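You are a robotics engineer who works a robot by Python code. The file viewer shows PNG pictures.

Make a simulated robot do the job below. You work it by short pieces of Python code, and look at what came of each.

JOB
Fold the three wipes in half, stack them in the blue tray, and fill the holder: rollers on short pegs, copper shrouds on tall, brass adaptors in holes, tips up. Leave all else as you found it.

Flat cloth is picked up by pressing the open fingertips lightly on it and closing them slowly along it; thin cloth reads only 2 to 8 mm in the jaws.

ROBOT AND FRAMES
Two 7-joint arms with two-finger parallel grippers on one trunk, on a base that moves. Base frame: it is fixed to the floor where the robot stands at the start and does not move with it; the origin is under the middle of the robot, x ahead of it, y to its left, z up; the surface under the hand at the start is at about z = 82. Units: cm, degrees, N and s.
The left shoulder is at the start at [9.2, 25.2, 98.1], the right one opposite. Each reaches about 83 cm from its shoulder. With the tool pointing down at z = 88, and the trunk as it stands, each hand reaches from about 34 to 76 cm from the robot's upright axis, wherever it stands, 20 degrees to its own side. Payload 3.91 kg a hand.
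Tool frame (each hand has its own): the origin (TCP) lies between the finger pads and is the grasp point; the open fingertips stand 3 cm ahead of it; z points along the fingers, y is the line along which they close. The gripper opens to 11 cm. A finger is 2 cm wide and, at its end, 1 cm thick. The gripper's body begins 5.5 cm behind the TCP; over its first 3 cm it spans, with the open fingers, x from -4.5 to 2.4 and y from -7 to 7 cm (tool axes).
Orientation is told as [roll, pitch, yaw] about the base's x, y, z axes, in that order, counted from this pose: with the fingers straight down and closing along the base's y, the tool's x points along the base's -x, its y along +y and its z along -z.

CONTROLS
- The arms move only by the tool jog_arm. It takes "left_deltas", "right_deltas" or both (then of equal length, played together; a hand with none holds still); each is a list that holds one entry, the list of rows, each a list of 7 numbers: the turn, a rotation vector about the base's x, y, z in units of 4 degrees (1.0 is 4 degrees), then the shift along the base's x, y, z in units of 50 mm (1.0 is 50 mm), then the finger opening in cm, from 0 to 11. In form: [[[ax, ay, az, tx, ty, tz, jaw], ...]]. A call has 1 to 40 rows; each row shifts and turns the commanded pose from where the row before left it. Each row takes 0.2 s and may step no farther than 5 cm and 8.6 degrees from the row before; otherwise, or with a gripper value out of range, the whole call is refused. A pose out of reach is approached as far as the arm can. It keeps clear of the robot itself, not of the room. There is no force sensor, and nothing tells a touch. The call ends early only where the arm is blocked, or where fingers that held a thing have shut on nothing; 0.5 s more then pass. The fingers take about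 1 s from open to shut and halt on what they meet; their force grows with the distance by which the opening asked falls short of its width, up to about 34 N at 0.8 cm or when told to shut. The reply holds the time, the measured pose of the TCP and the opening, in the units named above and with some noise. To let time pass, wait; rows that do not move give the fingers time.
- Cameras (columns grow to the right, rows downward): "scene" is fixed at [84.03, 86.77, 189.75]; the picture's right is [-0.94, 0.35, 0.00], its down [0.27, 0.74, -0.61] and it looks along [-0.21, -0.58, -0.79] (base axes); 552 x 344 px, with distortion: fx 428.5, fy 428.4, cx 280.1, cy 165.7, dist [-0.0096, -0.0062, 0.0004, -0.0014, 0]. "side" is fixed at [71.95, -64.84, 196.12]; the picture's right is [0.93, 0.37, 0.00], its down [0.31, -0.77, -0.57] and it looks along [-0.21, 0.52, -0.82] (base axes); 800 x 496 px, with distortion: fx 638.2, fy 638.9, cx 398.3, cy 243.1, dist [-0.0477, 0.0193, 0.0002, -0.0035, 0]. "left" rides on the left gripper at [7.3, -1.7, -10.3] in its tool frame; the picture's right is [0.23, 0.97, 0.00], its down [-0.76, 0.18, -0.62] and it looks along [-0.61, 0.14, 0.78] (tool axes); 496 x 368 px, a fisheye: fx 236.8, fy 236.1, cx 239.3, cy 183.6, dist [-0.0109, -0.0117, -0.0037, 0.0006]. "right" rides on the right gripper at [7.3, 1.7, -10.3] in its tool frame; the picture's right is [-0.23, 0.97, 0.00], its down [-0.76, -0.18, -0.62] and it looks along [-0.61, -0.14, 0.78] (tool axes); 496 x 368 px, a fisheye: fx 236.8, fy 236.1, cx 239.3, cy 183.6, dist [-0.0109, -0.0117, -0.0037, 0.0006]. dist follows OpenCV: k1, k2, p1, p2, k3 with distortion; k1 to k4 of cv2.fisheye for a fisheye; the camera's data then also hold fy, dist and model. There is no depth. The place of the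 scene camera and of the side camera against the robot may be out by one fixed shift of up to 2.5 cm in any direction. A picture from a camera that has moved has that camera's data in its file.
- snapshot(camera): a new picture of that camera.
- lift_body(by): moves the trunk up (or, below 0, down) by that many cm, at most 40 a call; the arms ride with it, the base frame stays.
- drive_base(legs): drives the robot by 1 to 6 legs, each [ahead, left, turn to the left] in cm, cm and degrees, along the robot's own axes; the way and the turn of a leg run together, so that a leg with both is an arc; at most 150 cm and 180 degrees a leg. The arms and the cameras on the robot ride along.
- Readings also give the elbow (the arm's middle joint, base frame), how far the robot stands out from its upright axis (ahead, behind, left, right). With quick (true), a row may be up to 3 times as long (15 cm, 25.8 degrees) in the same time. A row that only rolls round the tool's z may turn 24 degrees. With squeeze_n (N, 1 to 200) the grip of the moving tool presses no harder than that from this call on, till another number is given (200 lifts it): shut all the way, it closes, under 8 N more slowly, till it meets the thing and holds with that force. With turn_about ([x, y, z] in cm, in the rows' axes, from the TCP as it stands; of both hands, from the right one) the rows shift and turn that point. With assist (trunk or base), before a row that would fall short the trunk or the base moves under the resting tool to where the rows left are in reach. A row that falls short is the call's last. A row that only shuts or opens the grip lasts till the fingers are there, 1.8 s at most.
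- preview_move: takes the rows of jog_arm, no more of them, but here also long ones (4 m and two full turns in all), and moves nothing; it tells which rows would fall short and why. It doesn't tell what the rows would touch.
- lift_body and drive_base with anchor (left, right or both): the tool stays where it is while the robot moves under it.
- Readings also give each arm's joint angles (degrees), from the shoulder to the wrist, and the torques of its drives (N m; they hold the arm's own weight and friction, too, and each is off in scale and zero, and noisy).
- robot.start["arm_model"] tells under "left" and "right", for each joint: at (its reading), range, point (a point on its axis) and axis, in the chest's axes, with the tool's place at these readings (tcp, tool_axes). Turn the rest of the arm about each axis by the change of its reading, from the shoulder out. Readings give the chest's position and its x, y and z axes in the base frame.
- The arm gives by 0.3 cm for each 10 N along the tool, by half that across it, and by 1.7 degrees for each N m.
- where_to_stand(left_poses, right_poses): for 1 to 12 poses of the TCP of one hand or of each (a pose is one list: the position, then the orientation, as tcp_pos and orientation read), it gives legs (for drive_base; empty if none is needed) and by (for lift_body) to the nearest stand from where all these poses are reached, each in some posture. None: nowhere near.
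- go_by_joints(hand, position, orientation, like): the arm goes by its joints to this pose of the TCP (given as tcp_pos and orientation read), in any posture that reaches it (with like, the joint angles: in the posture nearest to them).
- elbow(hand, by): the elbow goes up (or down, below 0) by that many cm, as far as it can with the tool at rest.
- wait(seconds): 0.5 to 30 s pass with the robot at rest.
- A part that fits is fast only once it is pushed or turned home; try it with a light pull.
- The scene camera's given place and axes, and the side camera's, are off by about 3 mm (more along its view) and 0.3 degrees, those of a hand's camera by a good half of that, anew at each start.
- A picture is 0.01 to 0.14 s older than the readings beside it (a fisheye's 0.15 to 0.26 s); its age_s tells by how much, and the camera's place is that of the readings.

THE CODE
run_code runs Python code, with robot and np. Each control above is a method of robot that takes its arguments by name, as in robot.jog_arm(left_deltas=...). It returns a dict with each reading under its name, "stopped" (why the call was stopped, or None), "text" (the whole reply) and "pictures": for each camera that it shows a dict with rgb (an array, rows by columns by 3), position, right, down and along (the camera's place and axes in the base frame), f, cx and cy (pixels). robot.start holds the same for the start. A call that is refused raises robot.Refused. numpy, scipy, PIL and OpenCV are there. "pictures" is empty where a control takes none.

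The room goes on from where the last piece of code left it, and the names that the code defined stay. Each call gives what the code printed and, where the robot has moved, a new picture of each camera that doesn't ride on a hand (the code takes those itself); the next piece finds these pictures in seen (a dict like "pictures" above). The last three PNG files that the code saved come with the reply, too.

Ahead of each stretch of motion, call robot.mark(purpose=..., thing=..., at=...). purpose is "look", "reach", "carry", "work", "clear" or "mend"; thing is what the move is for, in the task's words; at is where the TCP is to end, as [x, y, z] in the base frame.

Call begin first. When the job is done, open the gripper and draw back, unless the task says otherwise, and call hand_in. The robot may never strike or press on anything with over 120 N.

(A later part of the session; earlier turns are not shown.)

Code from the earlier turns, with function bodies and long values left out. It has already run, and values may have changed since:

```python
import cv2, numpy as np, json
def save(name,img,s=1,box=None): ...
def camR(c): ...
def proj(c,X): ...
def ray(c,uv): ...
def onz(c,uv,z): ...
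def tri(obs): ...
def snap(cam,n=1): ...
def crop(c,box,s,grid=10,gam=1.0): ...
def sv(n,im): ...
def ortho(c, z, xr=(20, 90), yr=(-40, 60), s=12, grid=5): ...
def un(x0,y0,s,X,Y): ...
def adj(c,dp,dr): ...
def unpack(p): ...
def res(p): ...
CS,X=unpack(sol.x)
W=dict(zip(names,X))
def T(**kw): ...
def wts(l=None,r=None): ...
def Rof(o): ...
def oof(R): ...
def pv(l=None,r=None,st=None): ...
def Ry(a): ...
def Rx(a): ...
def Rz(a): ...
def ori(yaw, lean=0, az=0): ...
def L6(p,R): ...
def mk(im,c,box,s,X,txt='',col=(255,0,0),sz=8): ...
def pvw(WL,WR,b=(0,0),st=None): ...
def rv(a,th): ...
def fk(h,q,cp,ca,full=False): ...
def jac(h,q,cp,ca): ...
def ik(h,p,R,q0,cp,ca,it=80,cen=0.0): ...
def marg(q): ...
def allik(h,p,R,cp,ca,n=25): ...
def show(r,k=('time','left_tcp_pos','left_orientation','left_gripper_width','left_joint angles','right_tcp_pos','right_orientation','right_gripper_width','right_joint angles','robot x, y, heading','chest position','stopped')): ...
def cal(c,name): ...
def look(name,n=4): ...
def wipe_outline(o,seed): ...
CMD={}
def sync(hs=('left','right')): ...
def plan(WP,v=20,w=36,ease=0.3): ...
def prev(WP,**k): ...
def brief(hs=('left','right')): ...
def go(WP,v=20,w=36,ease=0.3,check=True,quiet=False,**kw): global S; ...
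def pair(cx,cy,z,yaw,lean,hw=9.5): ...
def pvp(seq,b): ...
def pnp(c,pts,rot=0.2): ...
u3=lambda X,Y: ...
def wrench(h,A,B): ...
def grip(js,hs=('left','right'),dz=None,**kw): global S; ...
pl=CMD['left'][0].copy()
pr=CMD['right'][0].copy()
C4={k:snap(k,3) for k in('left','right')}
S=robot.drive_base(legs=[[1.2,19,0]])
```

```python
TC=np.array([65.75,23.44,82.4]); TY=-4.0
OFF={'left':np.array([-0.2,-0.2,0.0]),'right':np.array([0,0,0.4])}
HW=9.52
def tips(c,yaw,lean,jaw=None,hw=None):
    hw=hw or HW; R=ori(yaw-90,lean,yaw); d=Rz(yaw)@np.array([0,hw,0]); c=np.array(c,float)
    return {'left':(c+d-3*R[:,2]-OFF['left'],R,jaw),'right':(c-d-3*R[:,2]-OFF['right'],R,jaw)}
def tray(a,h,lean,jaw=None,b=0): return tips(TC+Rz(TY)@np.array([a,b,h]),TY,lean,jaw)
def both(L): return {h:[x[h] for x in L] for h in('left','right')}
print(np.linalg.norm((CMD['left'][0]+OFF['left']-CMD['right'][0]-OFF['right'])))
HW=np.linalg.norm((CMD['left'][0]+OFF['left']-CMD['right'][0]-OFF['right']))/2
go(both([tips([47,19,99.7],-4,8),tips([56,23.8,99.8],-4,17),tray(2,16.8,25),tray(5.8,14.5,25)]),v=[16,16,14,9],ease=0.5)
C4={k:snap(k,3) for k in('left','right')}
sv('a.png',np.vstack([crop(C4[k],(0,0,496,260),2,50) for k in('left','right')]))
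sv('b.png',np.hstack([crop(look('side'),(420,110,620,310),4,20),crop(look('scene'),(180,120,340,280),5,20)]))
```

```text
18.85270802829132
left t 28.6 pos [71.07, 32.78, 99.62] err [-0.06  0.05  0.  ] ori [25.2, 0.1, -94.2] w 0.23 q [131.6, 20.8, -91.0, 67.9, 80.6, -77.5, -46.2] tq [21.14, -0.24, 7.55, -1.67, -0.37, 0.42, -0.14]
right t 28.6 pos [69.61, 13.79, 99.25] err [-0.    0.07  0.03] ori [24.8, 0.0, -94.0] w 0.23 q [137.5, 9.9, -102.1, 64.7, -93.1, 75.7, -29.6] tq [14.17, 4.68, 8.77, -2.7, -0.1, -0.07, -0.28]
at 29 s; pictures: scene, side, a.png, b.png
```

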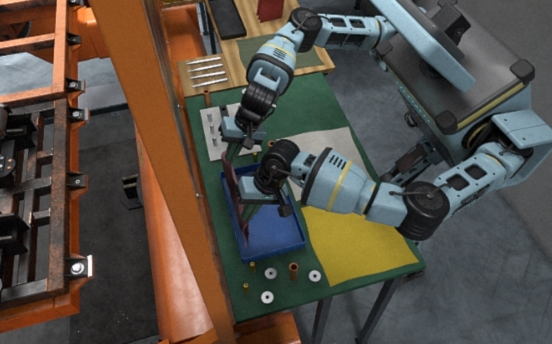

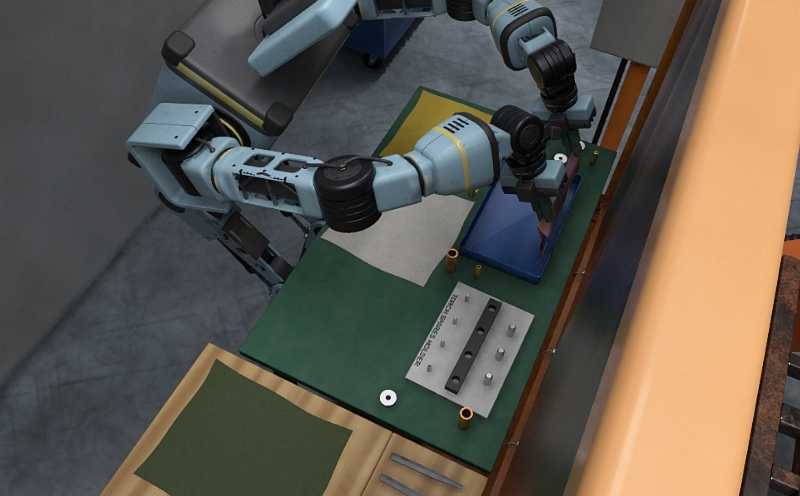

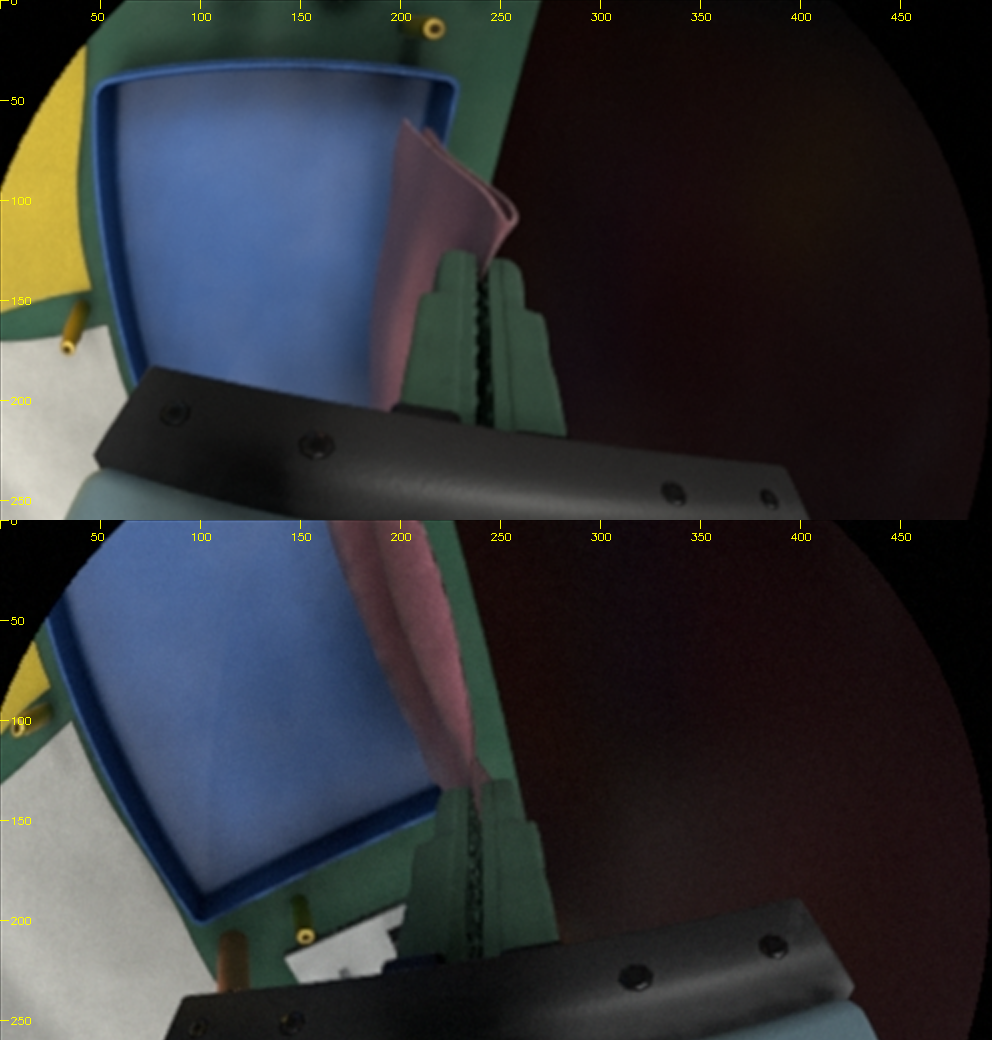

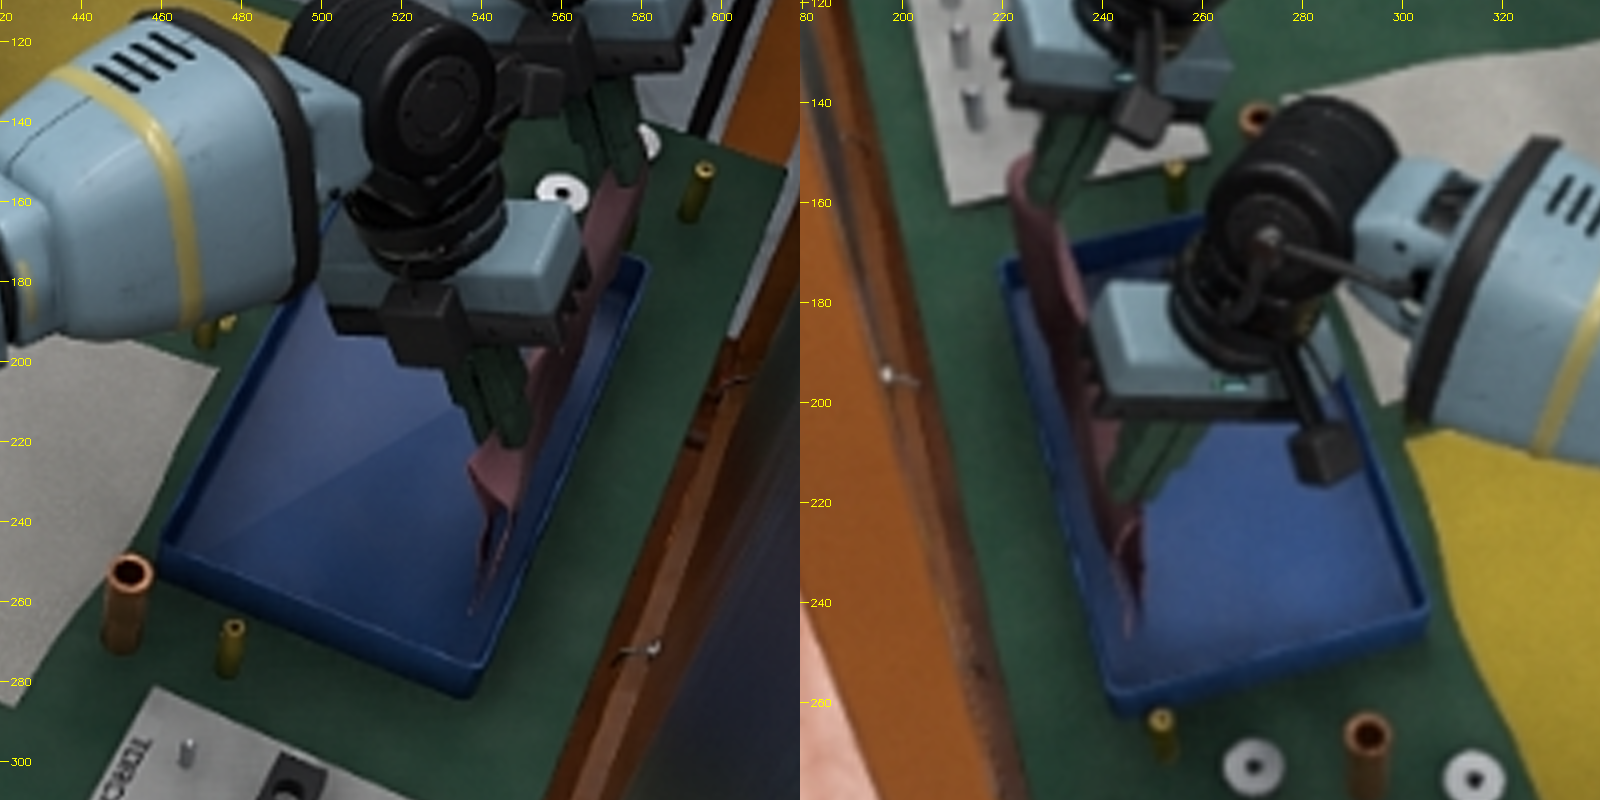

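```python
def tc(X): return (np.atleast_2d(X)-TC)@Rz(TY)
X,e=tri([(CS['scene'],un(180,120,5,1129-800,638)),(C4['left'],un(0,0,2,406,119))]);print(X,tc(X),e)
print(tc(onz(CS['side'],un(420,110,4,470,613),85.6)),tc(onz(CS['scene'],un(180,120,5,329,638),85.6)))
print('floor corners',tc(onz(C4['left'],[un(0,0,2,119,84),un(0,0,2,431,82)],82.3)),tc(onz(C4['right'],[un(0,0,2,208,373)],82.3-0.4)))
print(pnp(C4['left'],[(W['adA'],un(0,0,2,68,347)),(W['adC'],un(0,0,2,433,28)),(W['wFL'],un(0,0,2,109,325)),(W['yFR'],un(0,0,2,90,290))]))
print(pnp(C4['right'],[(W['adA'],un(0,0,2,17,209)),(W['adB'],un(0,0,2,306,416)),(W['wFL'],un(0,0,2,72,201)),(W['plNL'],un(0,0,2,285,437))]))
```

```text
[73.4  35.33 85.6 ] [[ 6.8 12.4  3.2]] [array([1.6, 1.3]), array([3. , 4.4])]
[[  7.2  -12.07   3.2 ]] [[ 7.13 11.9   3.2 ]]
floor corners [[-8.64 14.63 -0.1 ]
 [ 8.52 14.61 -0.1 ]] [[ -8.3  -14.62  -0.5 ]]
(array([ 0.06, -0.46, -0.04,  0.08, -0.02, -0.25]), array([-0.17,  0.69,  0.19,  0.48, -0.93, -0.46,  0.61, -0.72]))
(array([ 0.03,  0.03,  0.54, -0.  , -0.02, -0.11]), array([ 0.34,  0.08,  0.17,  0.48, -0.15, -0.32, -0.39, -0.23]))
at 29 s; pictures: none, as the robot has not moved
```

```python
OFF['right']=np.array([0,0,0.45])
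def lay(h0=0,a0=0):
    return both([tray(a0+a,h0+h,l) for a,h,l in((5.6,12.4,25),(5.0,11.2,25),(3.4,10.0,25),(1.2,7.9,25),(-1.6,4.9,24),(-3.7,2.3,23),(-4.4,1.2,22))])
go(lay(),v=[5,5,7,8,8,7,5])
C4={k:snap(k,3) for k in('left','right')}
sv('a.png',np.vstack([crop(C4[k],(0,0,496,260),2,50) for k in('left','right')]))
sv('b.png',np.hstack([crop(look('side'),(420,110,620,310),4,20),crop(look('scene'),(180,120,340,280),5,20)]))
```

```text
left t 33.4 pos [60.98, 33.5, 86.66] err [-0.12  0.07  0.28] ori [22.3, 0.2, -94.2] w 0.23 q [122.9, 32.7, -98.0, 97.5, 70.2, -72.4, -25.7] tq [15.95, 0.24, 6.53, -1.1, -0.29, 0.22, -0.09]
right t 33.4 pos [59.58, 14.54, 86.0] err [-0.    0.12  0.07] ori [22.1, 0.0, -93.9] w 0.23 q [131.1, 16.3, -109.8, 92.4, -104.0, 69.3, -4.9] tq [11.96, 5.08, 9.02, -0.87, -0.07, 0.14, -0.19]
at 33 s; pictures: scene, side, a.png, b.png
```

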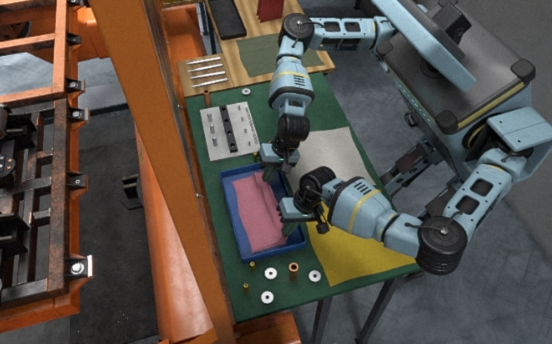

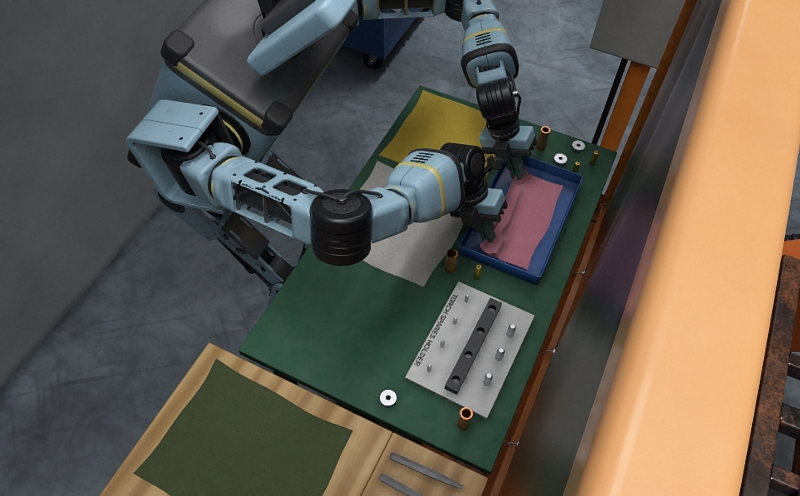

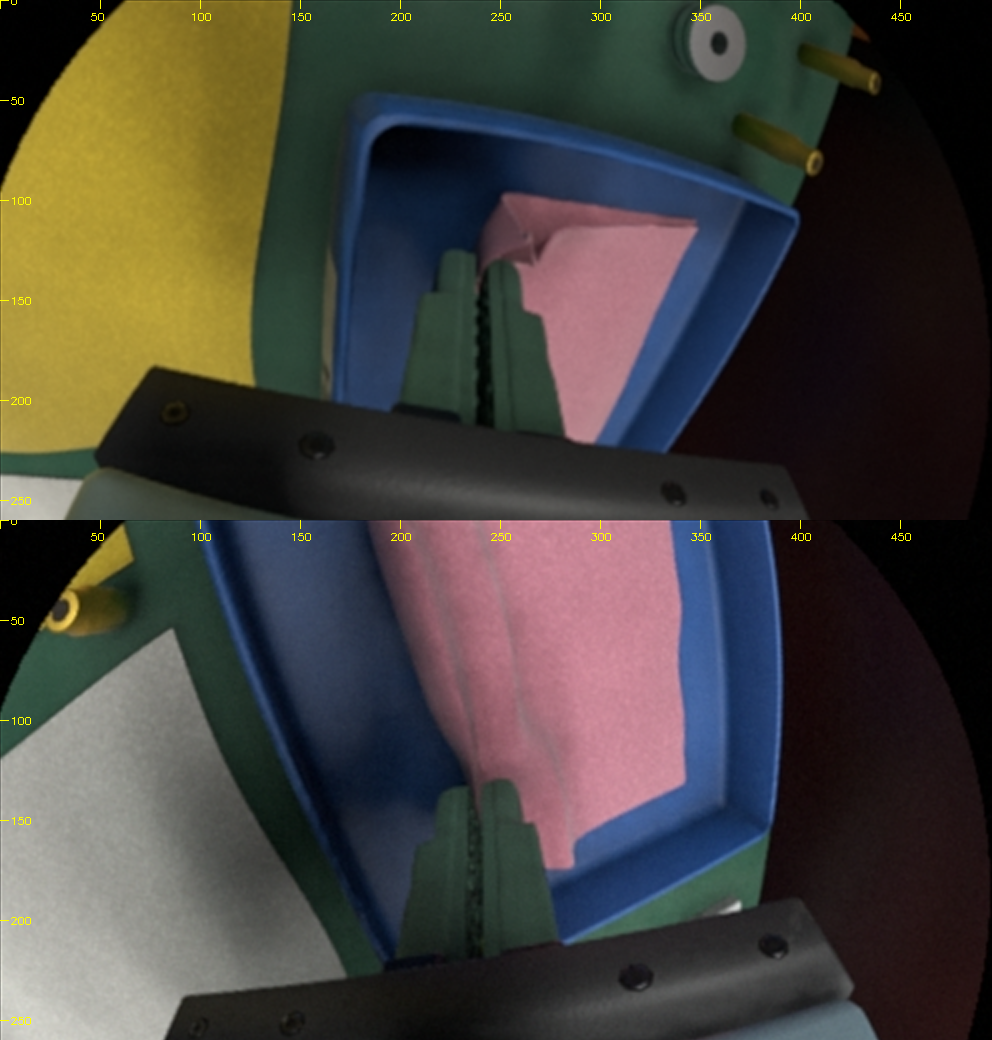

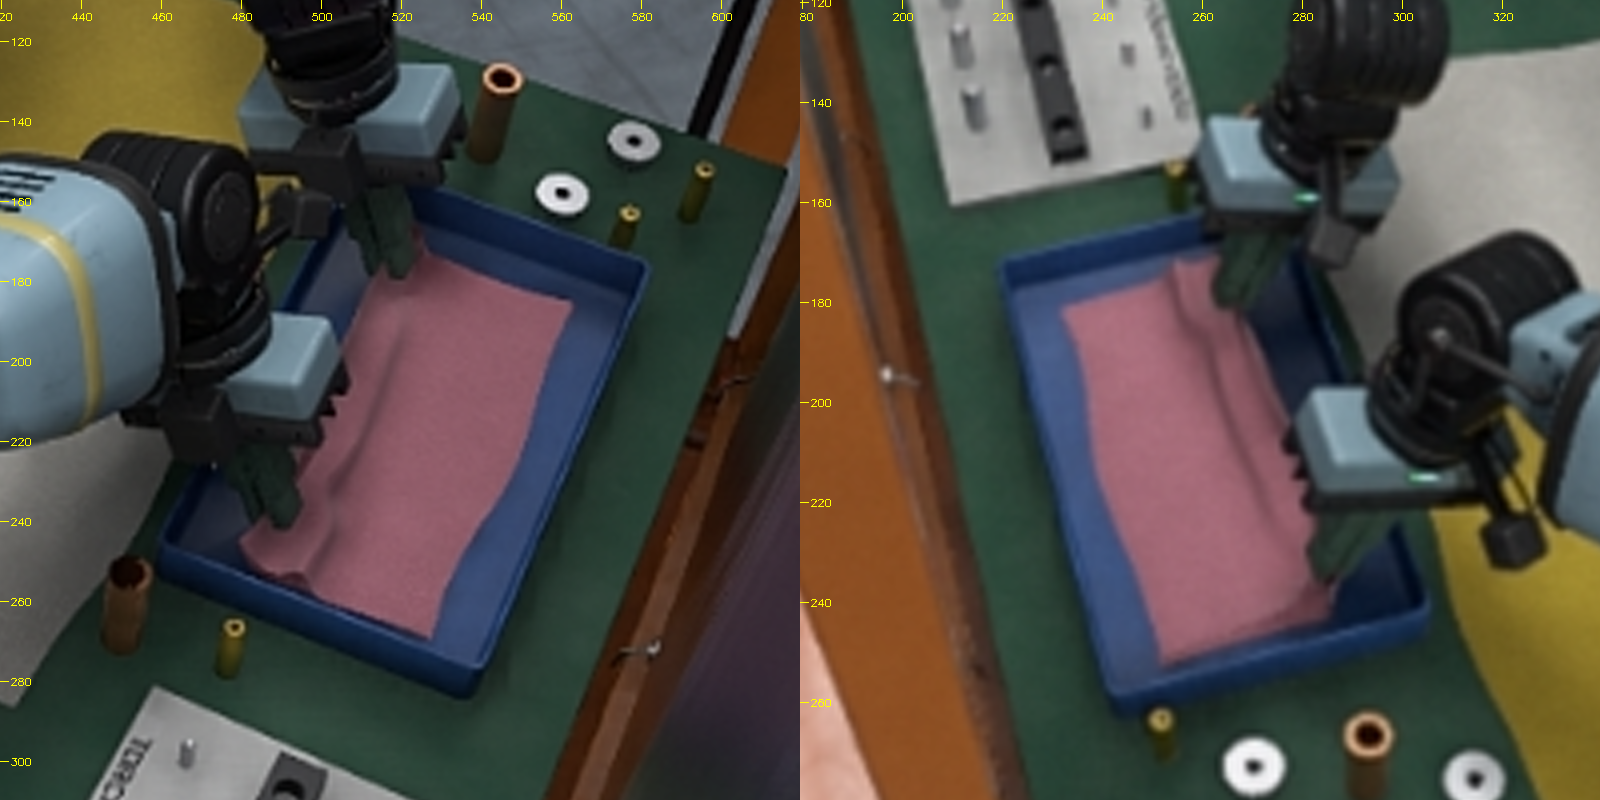

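```python
robot.mark(purpose='clear',thing='pink wipe',at=[59.5,33.5,94])
go(both([tray(-4.6,1.6,22,1.2),tray(-4.7,2.0,22,2.1),tray(-5.0,4.5,21,2.4),tray(-6.2,8.5,17,3.5)]),v=[1.5,1.5,6,12])
sv('b.png',np.hstack([crop(look('side'),(420,110,620,310),4,20),crop(look('scene'),(180,120,340,280),5,20)]))
```

```text
left t 36.3 pos [59.58, 33.56, 93.73] err [ 0.03  0.02 -0.04] ori [16.8, 0.0, -94.1] w 3.55 q [129.3, 32.7, -93.7, 96.7, 82.3, -81.3, -29.8] tq [18.81, -0.47, 8.38, -1.16, -0.28, 0.17, -0.06]
right t 36.3 pos [58.11, 14.54, 93.28] err [ 0.08  0.01 -0.04] ori [16.9, 0.1, -94.0] w 3.6 q [136.9, 17.8, -104.1, 92.5, -92.2, 76.7, -10.5] tq [12.42, 4.86, 10.45, -1.82, 0.05, 0.1, -0.26]
at 36 s; pictures: scene, side, b.png
```

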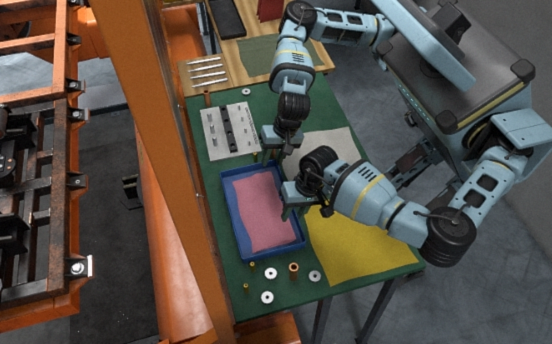

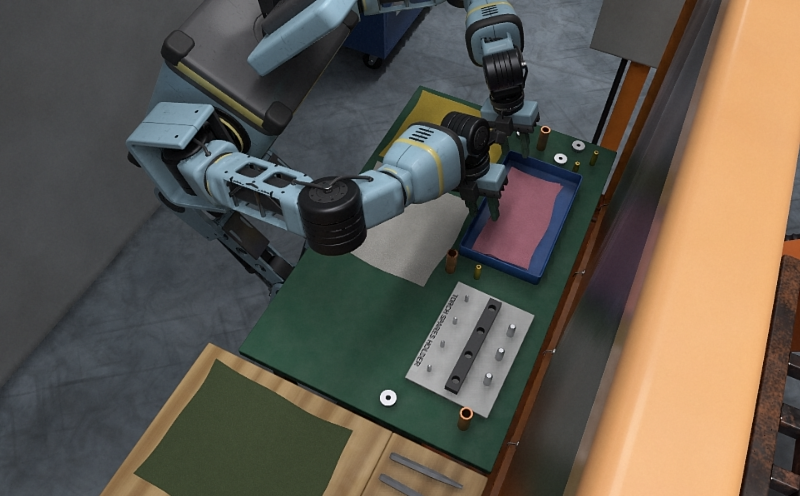

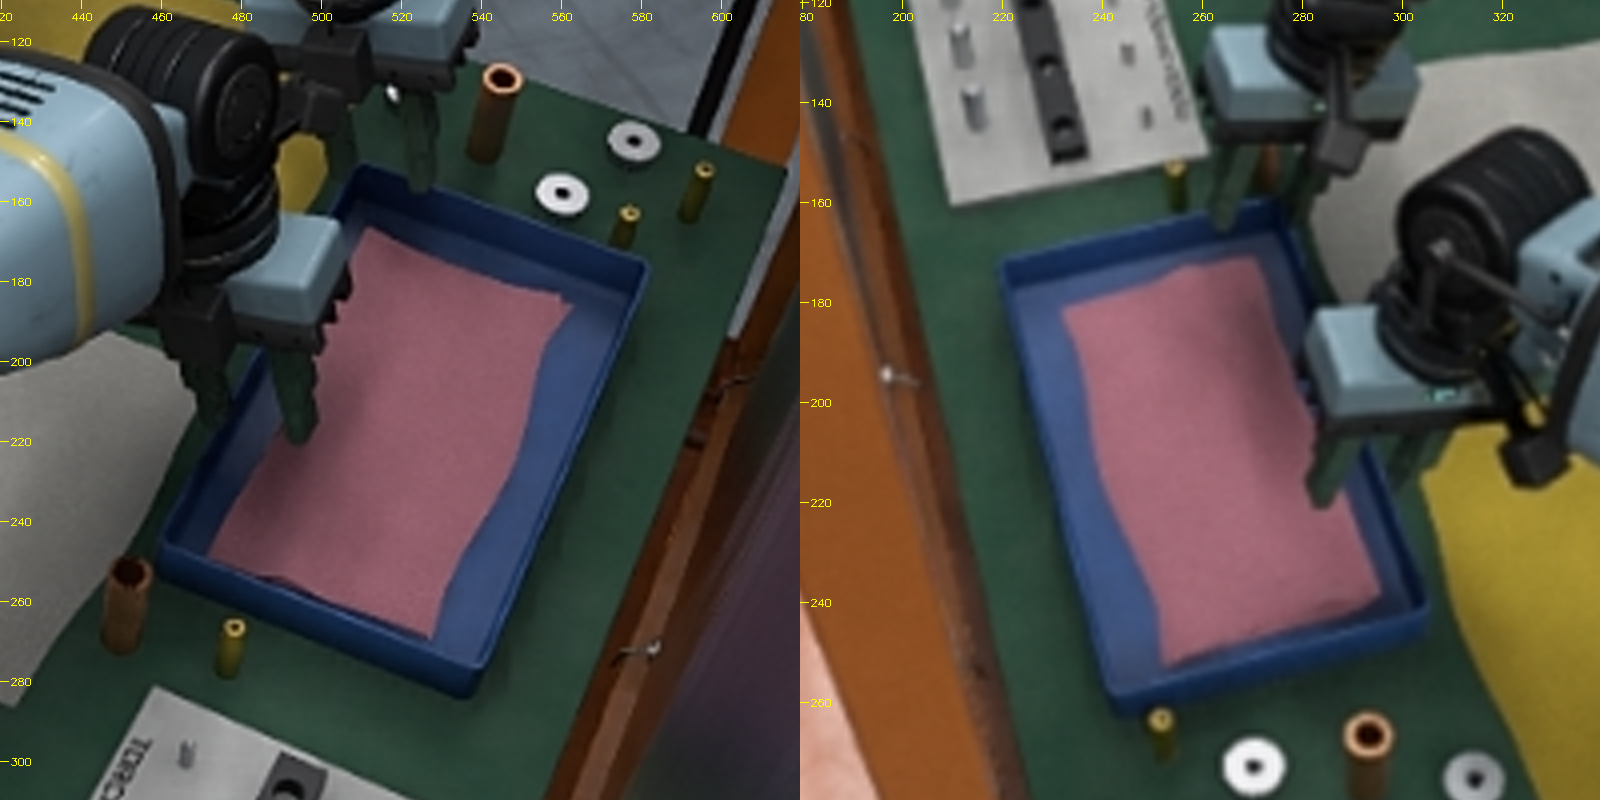

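```python
HW=9.5; OFF['left']=np.array([-0.15,-0.3,0.0]); OFF['right']=np.array([0,0,0.45])
cW=np.array([40.8,12.6]); yW=-6.45
robot.mark(purpose='reach',thing='white wipe',at=[42.0,22.3,85.05])
go(both([tips([49.5,19,90.3],-5,8,4.5),tips([42,13.4,87],yW,0,4.5),tips([*cW,83.4],yW,0,4.5),tips([*cW,82.05],yW,0,4.5)]),v=[16,16,10,3])
C4={k:snap(k,3) for k in('left','right')}
sv('a.png',np.vstack([crop(C4[k],(0,0,496,260),3,50) for k in('left','right')]))
```

```text
left t 39.7 pos [42.06, 22.38, 85.31] err [0.04 0.04 0.26] ori [0.5, 0.1, -96.6] w 4.4 q [122.3, 19.7, -97.1, 113.4, 87.7, -83.5, -3.3] tq [13.83, -0.51, 5.93, -0.55, 0.09, 0.22, -0.1]
right t 39.7 pos [39.74, 3.2, 84.8] err [0.01 0.04 0.2 ] ori [-0.1, -0.1, -96.4] w 4.28 q [132.1, 42.5, -109.8, 130.0, -91.7, 75.5, 3.2] tq [8.32, 2.84, 7.66, 0.55, 0.12, -0.05, -0.27]
at 40 s; pictures: scene, side, a.png
```

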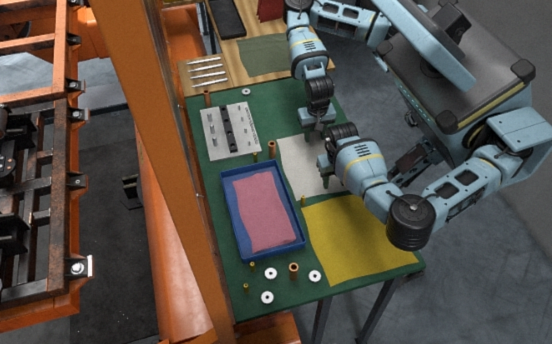

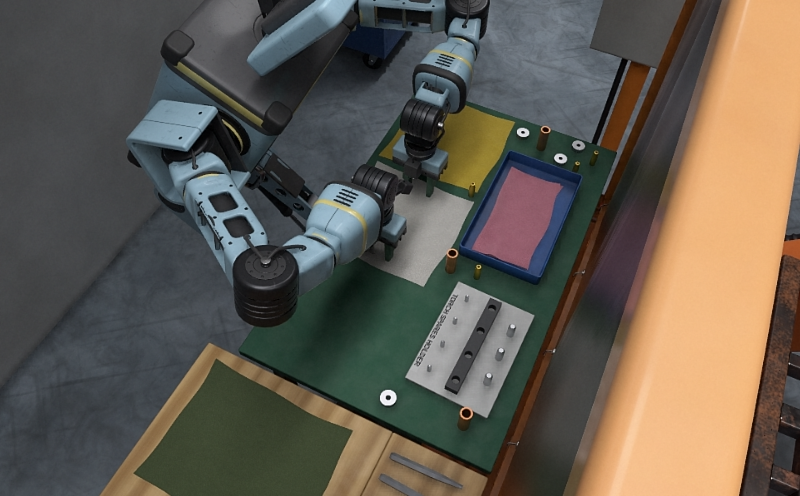

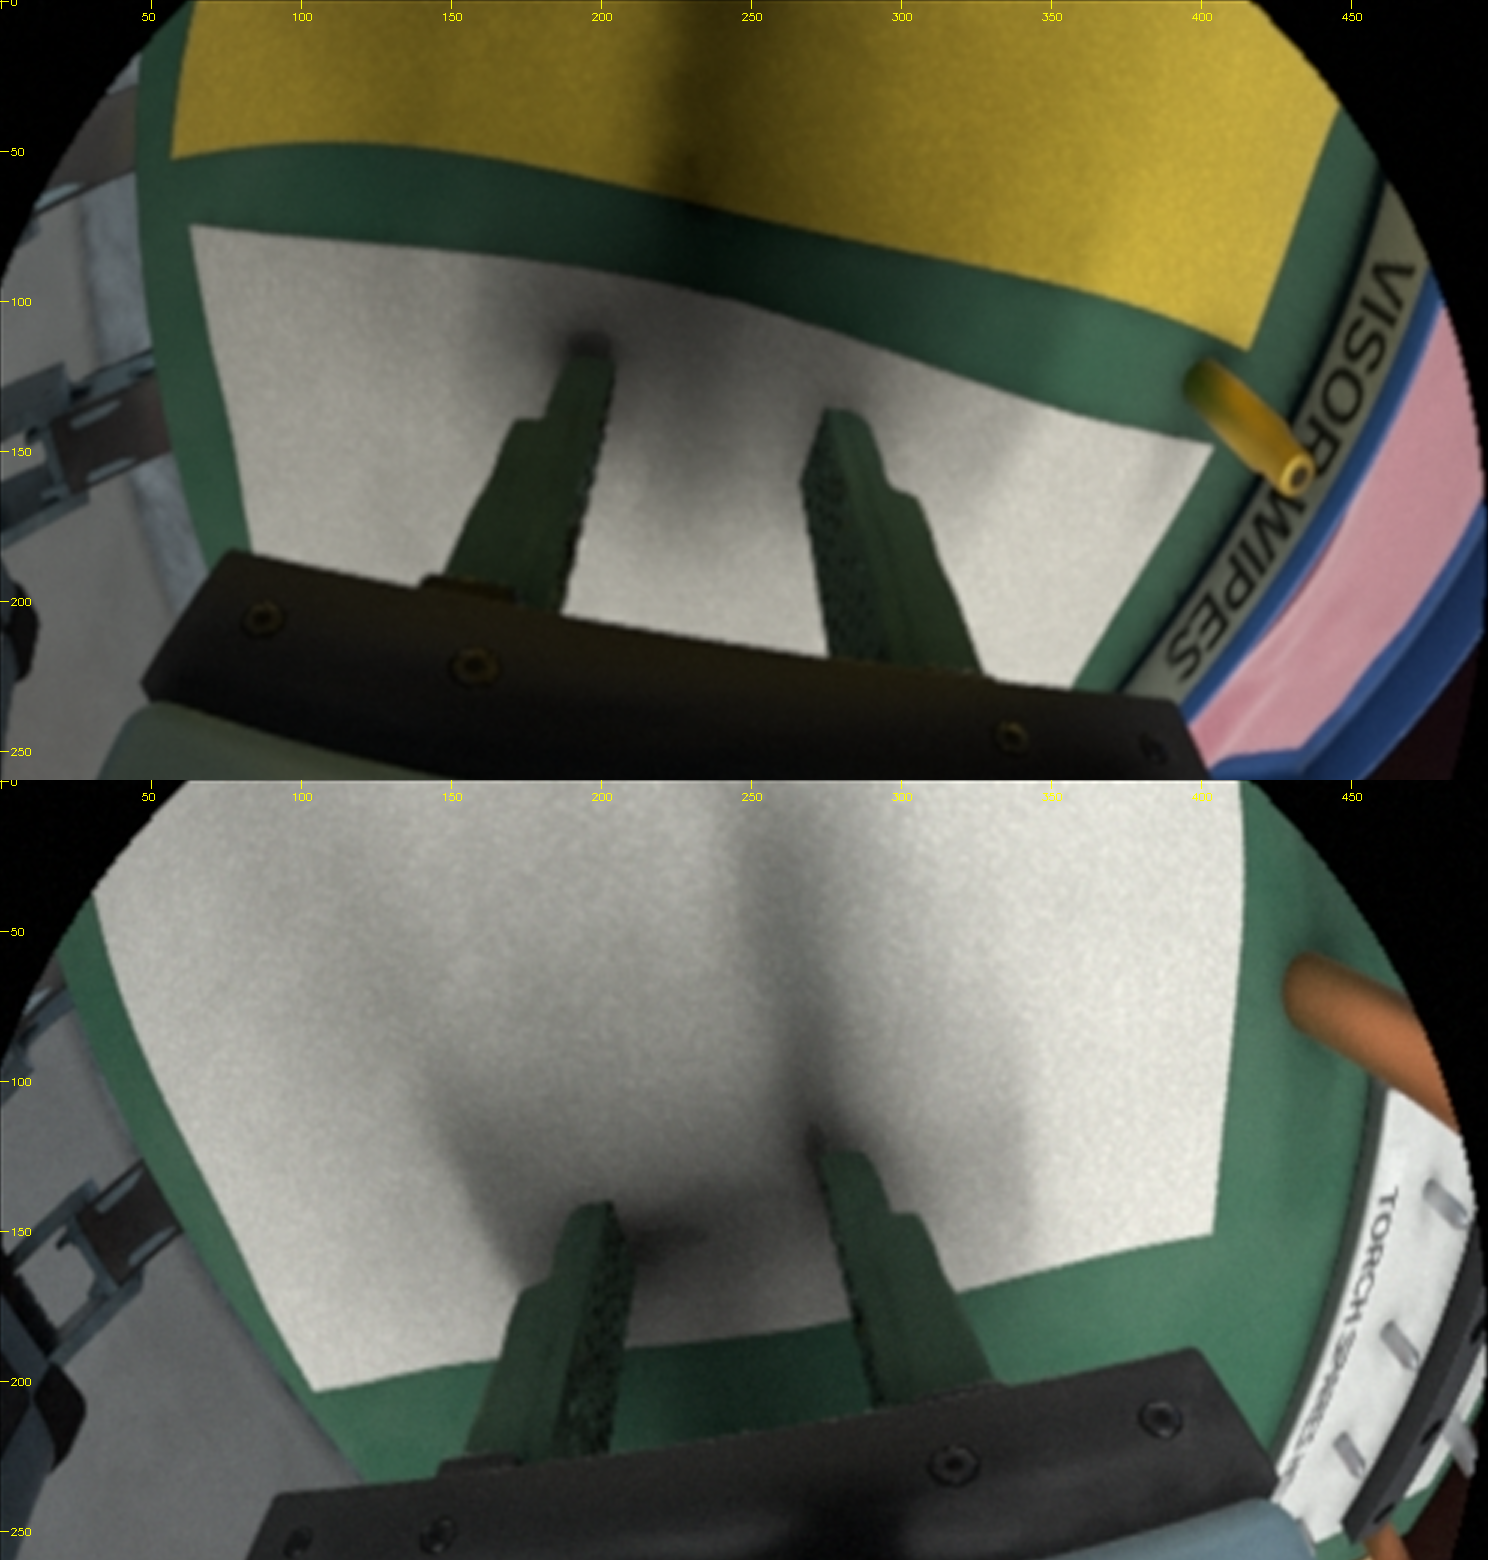

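```python
def tool_xy(h,c,uvs,z=None):
    p=np.array(S[h+'_tcp_pos']);R=Rof(S[h+'_orientation']); X=onz(c,uvs,p[2]-3.15 if z is None else z); return ((X-p)@R)[:,:2]
print(tool_xy('left',C4['left'],[u3(190,225),u3(1215,446)]),tool_xy('right',C4['right'],[u3(314,612),u3(1213,455)]))
robot.mark(purpose='work',thing='white wipe',at=[43,24,102])
grip([3.9,3.4,2.9,2.4,1.9,1.4,0.9,0.45,0,0])
C4={k:snap(k,3) for k in('left','right')}
sv('a.png',np.vstack([crop(C4[k],(0,0,496,260),3,50) for k in('left','right')]))
```

```text
[[  3.27 -12.93]
 [  3.1   12.61]] [[ -2.79 -13.04]
 [ -3.02  12.73]]
left t 44.1 pos [42.01, 22.35, 85.35] err [-0.01  0.01  0.3 ] ori [0.2, 0.1, -96.3] w 0.47 q [122.3, 19.5, -96.9, 113.2, 88.1, -83.7, -3.0] tq [15.74, 0.42, 7.7, -0.51, 0.06, 0.12, -0.11]
right t 44.1 pos [39.78, 3.23, 84.84] err [0.05 0.07 0.24] ori [0.0, -0.1, -96.3] w 0.38 q [132.0, 42.6, -109.6, 130.0, -91.8, 75.6, 3.2] tq [9.17, 4.28, 9.21, 0.45, 0.04, 0.1, -0.21]
STOPPED stopped in row 8 (right hand): the held thing left the tool; the commanded pose is now the measured one
at 44 s; pictures: scene, side, a.png
```

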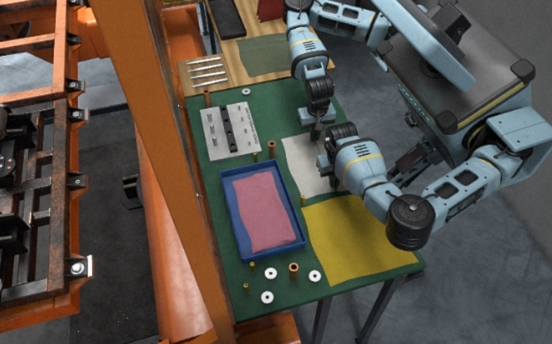

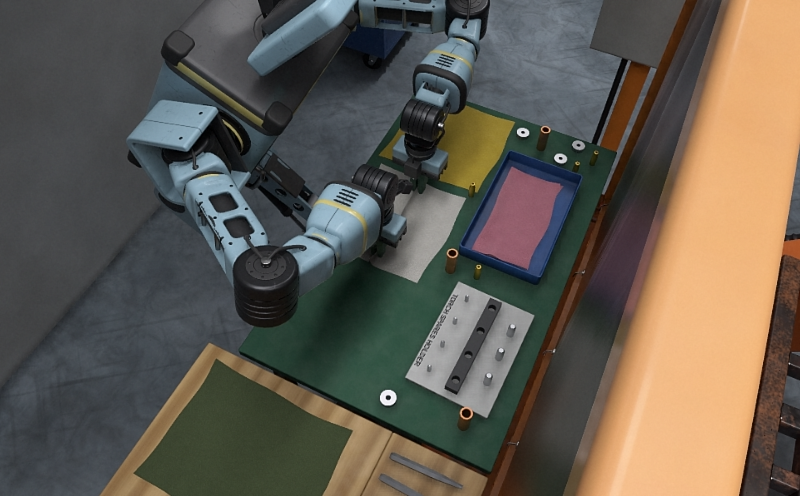

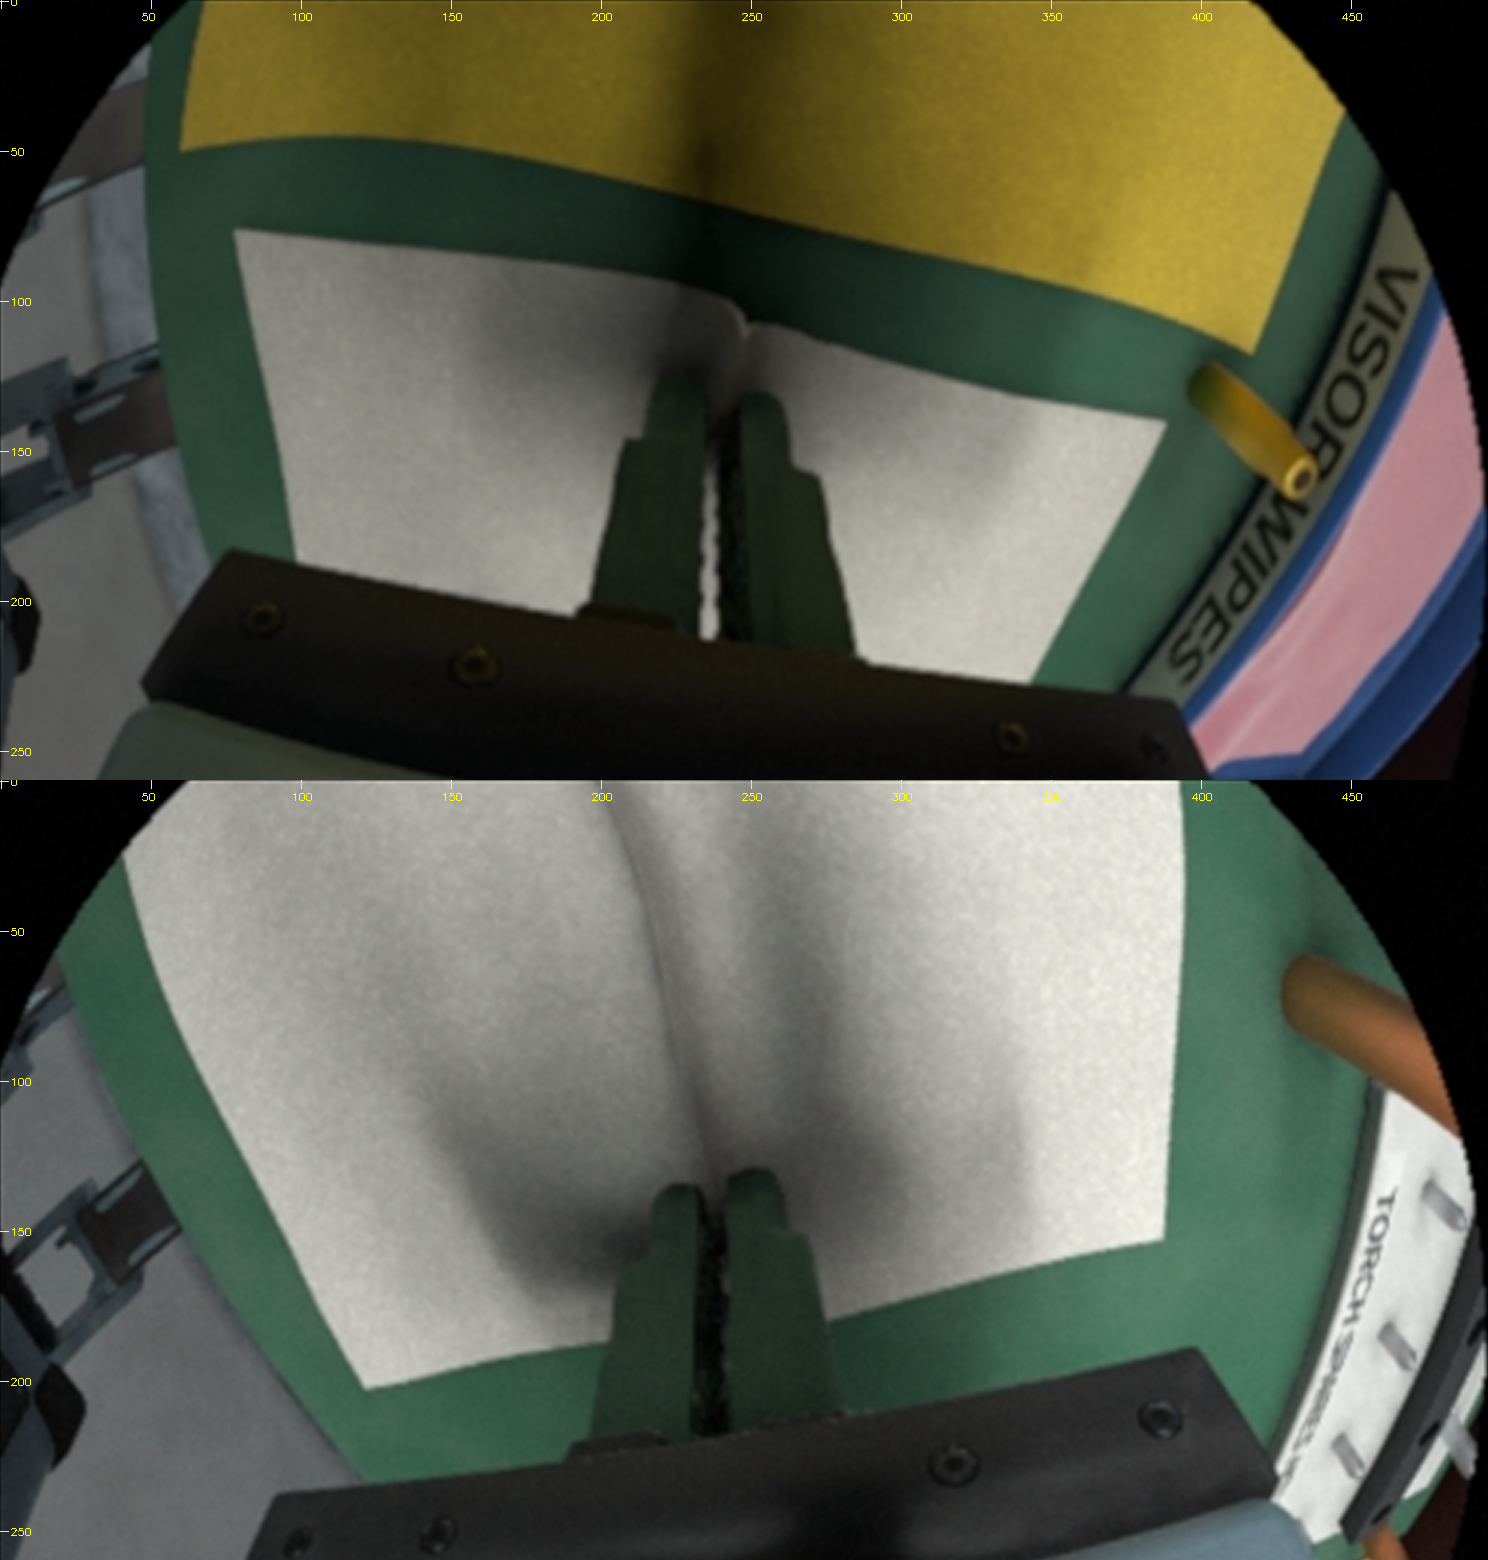

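```python
sync()
print(tool_xy('left',C4['left'],[u3(234,229),u3(1167,422)]),tool_xy('right',C4['right'],[u3(365,609),u3(1164,459)]))
grip([0,0])
```

```text
[[  3.12 -11.6 ]
 [  3.19  10.53]] [[ -3.   -11.08]
 [ -2.87  11.04]]
left t 44.8 pos [42.02, 22.35, 85.33] err [ 0.01  0.   -0.02] ori [0.2, 0.1, -96.3] w 0.23 q [122.3, 19.5, -96.9, 113.3, 87.9, -83.7, -3.0] tq [15.91, -0.49, 7.11, 0.09, 0.14, 0.01, -0.06]
right t 44.8 pos [39.76, 3.23, 84.81] err [-0.02  0.   -0.03] ori [0.0, -0.1, -96.4] w 0.23 q [132.0, 42.5, -109.6, 130.1, -91.9, 75.6, 3.3] tq [9.43, 2.62, 8.56, 0.61, 0.15, 0.12, -0.33]
at 45 s; pictures: scene, side
```

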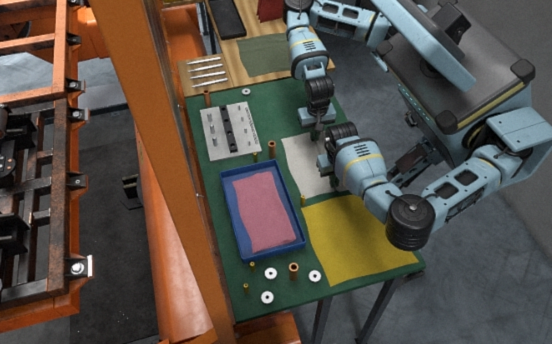

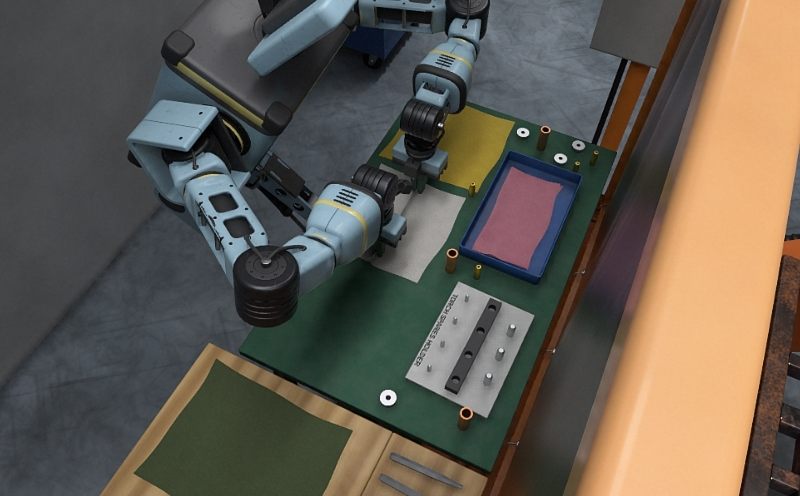

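```python
go(both([tips([*cW,85],yW,0),tips([*cW,94],yW,0),tips([42.5,14.8,98.5],-5.5,3)]),v=[6,10,11],quiet=True)
robot.mark(purpose='carry',thing='white wipe',at=[61,33.5,87.2])
assert min(S['left_gripper_width'],S['right_gripper_width'])>0.12
go(both([tips([48,20.5,99.9],-4,9),tips([56,23.8,99.9],-4,17),tray(2,17,25),tray(5.9,15.0,25)]),v=[16,16,14,9],ease=0.5)
C4={k:snap(k,3) for k in('left','right')}
sv('a.png',np.vstack([crop(C4[k],(0,0,496,260),2,50) for k in('left','right')]))
sv('b.png',np.hstack([crop(look('side'),(420,110,620,310),4,20),crop(look('scene'),(180,120,340,280),5,20)]))
```

```text
left t 51.2 pos [71.23, 32.9, 100.02] err [ 0.05  0.01 -0.1 ] ori [24.9, -0.2, -93.7] w 0.23 q [130.6, 20.5, -88.8, 67.0, 79.5, -78.9, -46.7] tq [21.54, 0.31, 7.58, -0.76, -0.39, 0.4, -0.07]
right t 51.2 pos [69.72, 13.69, 99.6] err [ 0.01  0.05 -0.07] ori [24.9, -0.2, -94.1] w 0.23 q [138.1, 9.7, -103.0, 64.3, -92.3, 75.4, -29.9] tq [14.35, 5.59, 9.04, -1.98, -0.21, -0.08, -0.26]
at 52 s; pictures: scene, side, a.png, b.png
```

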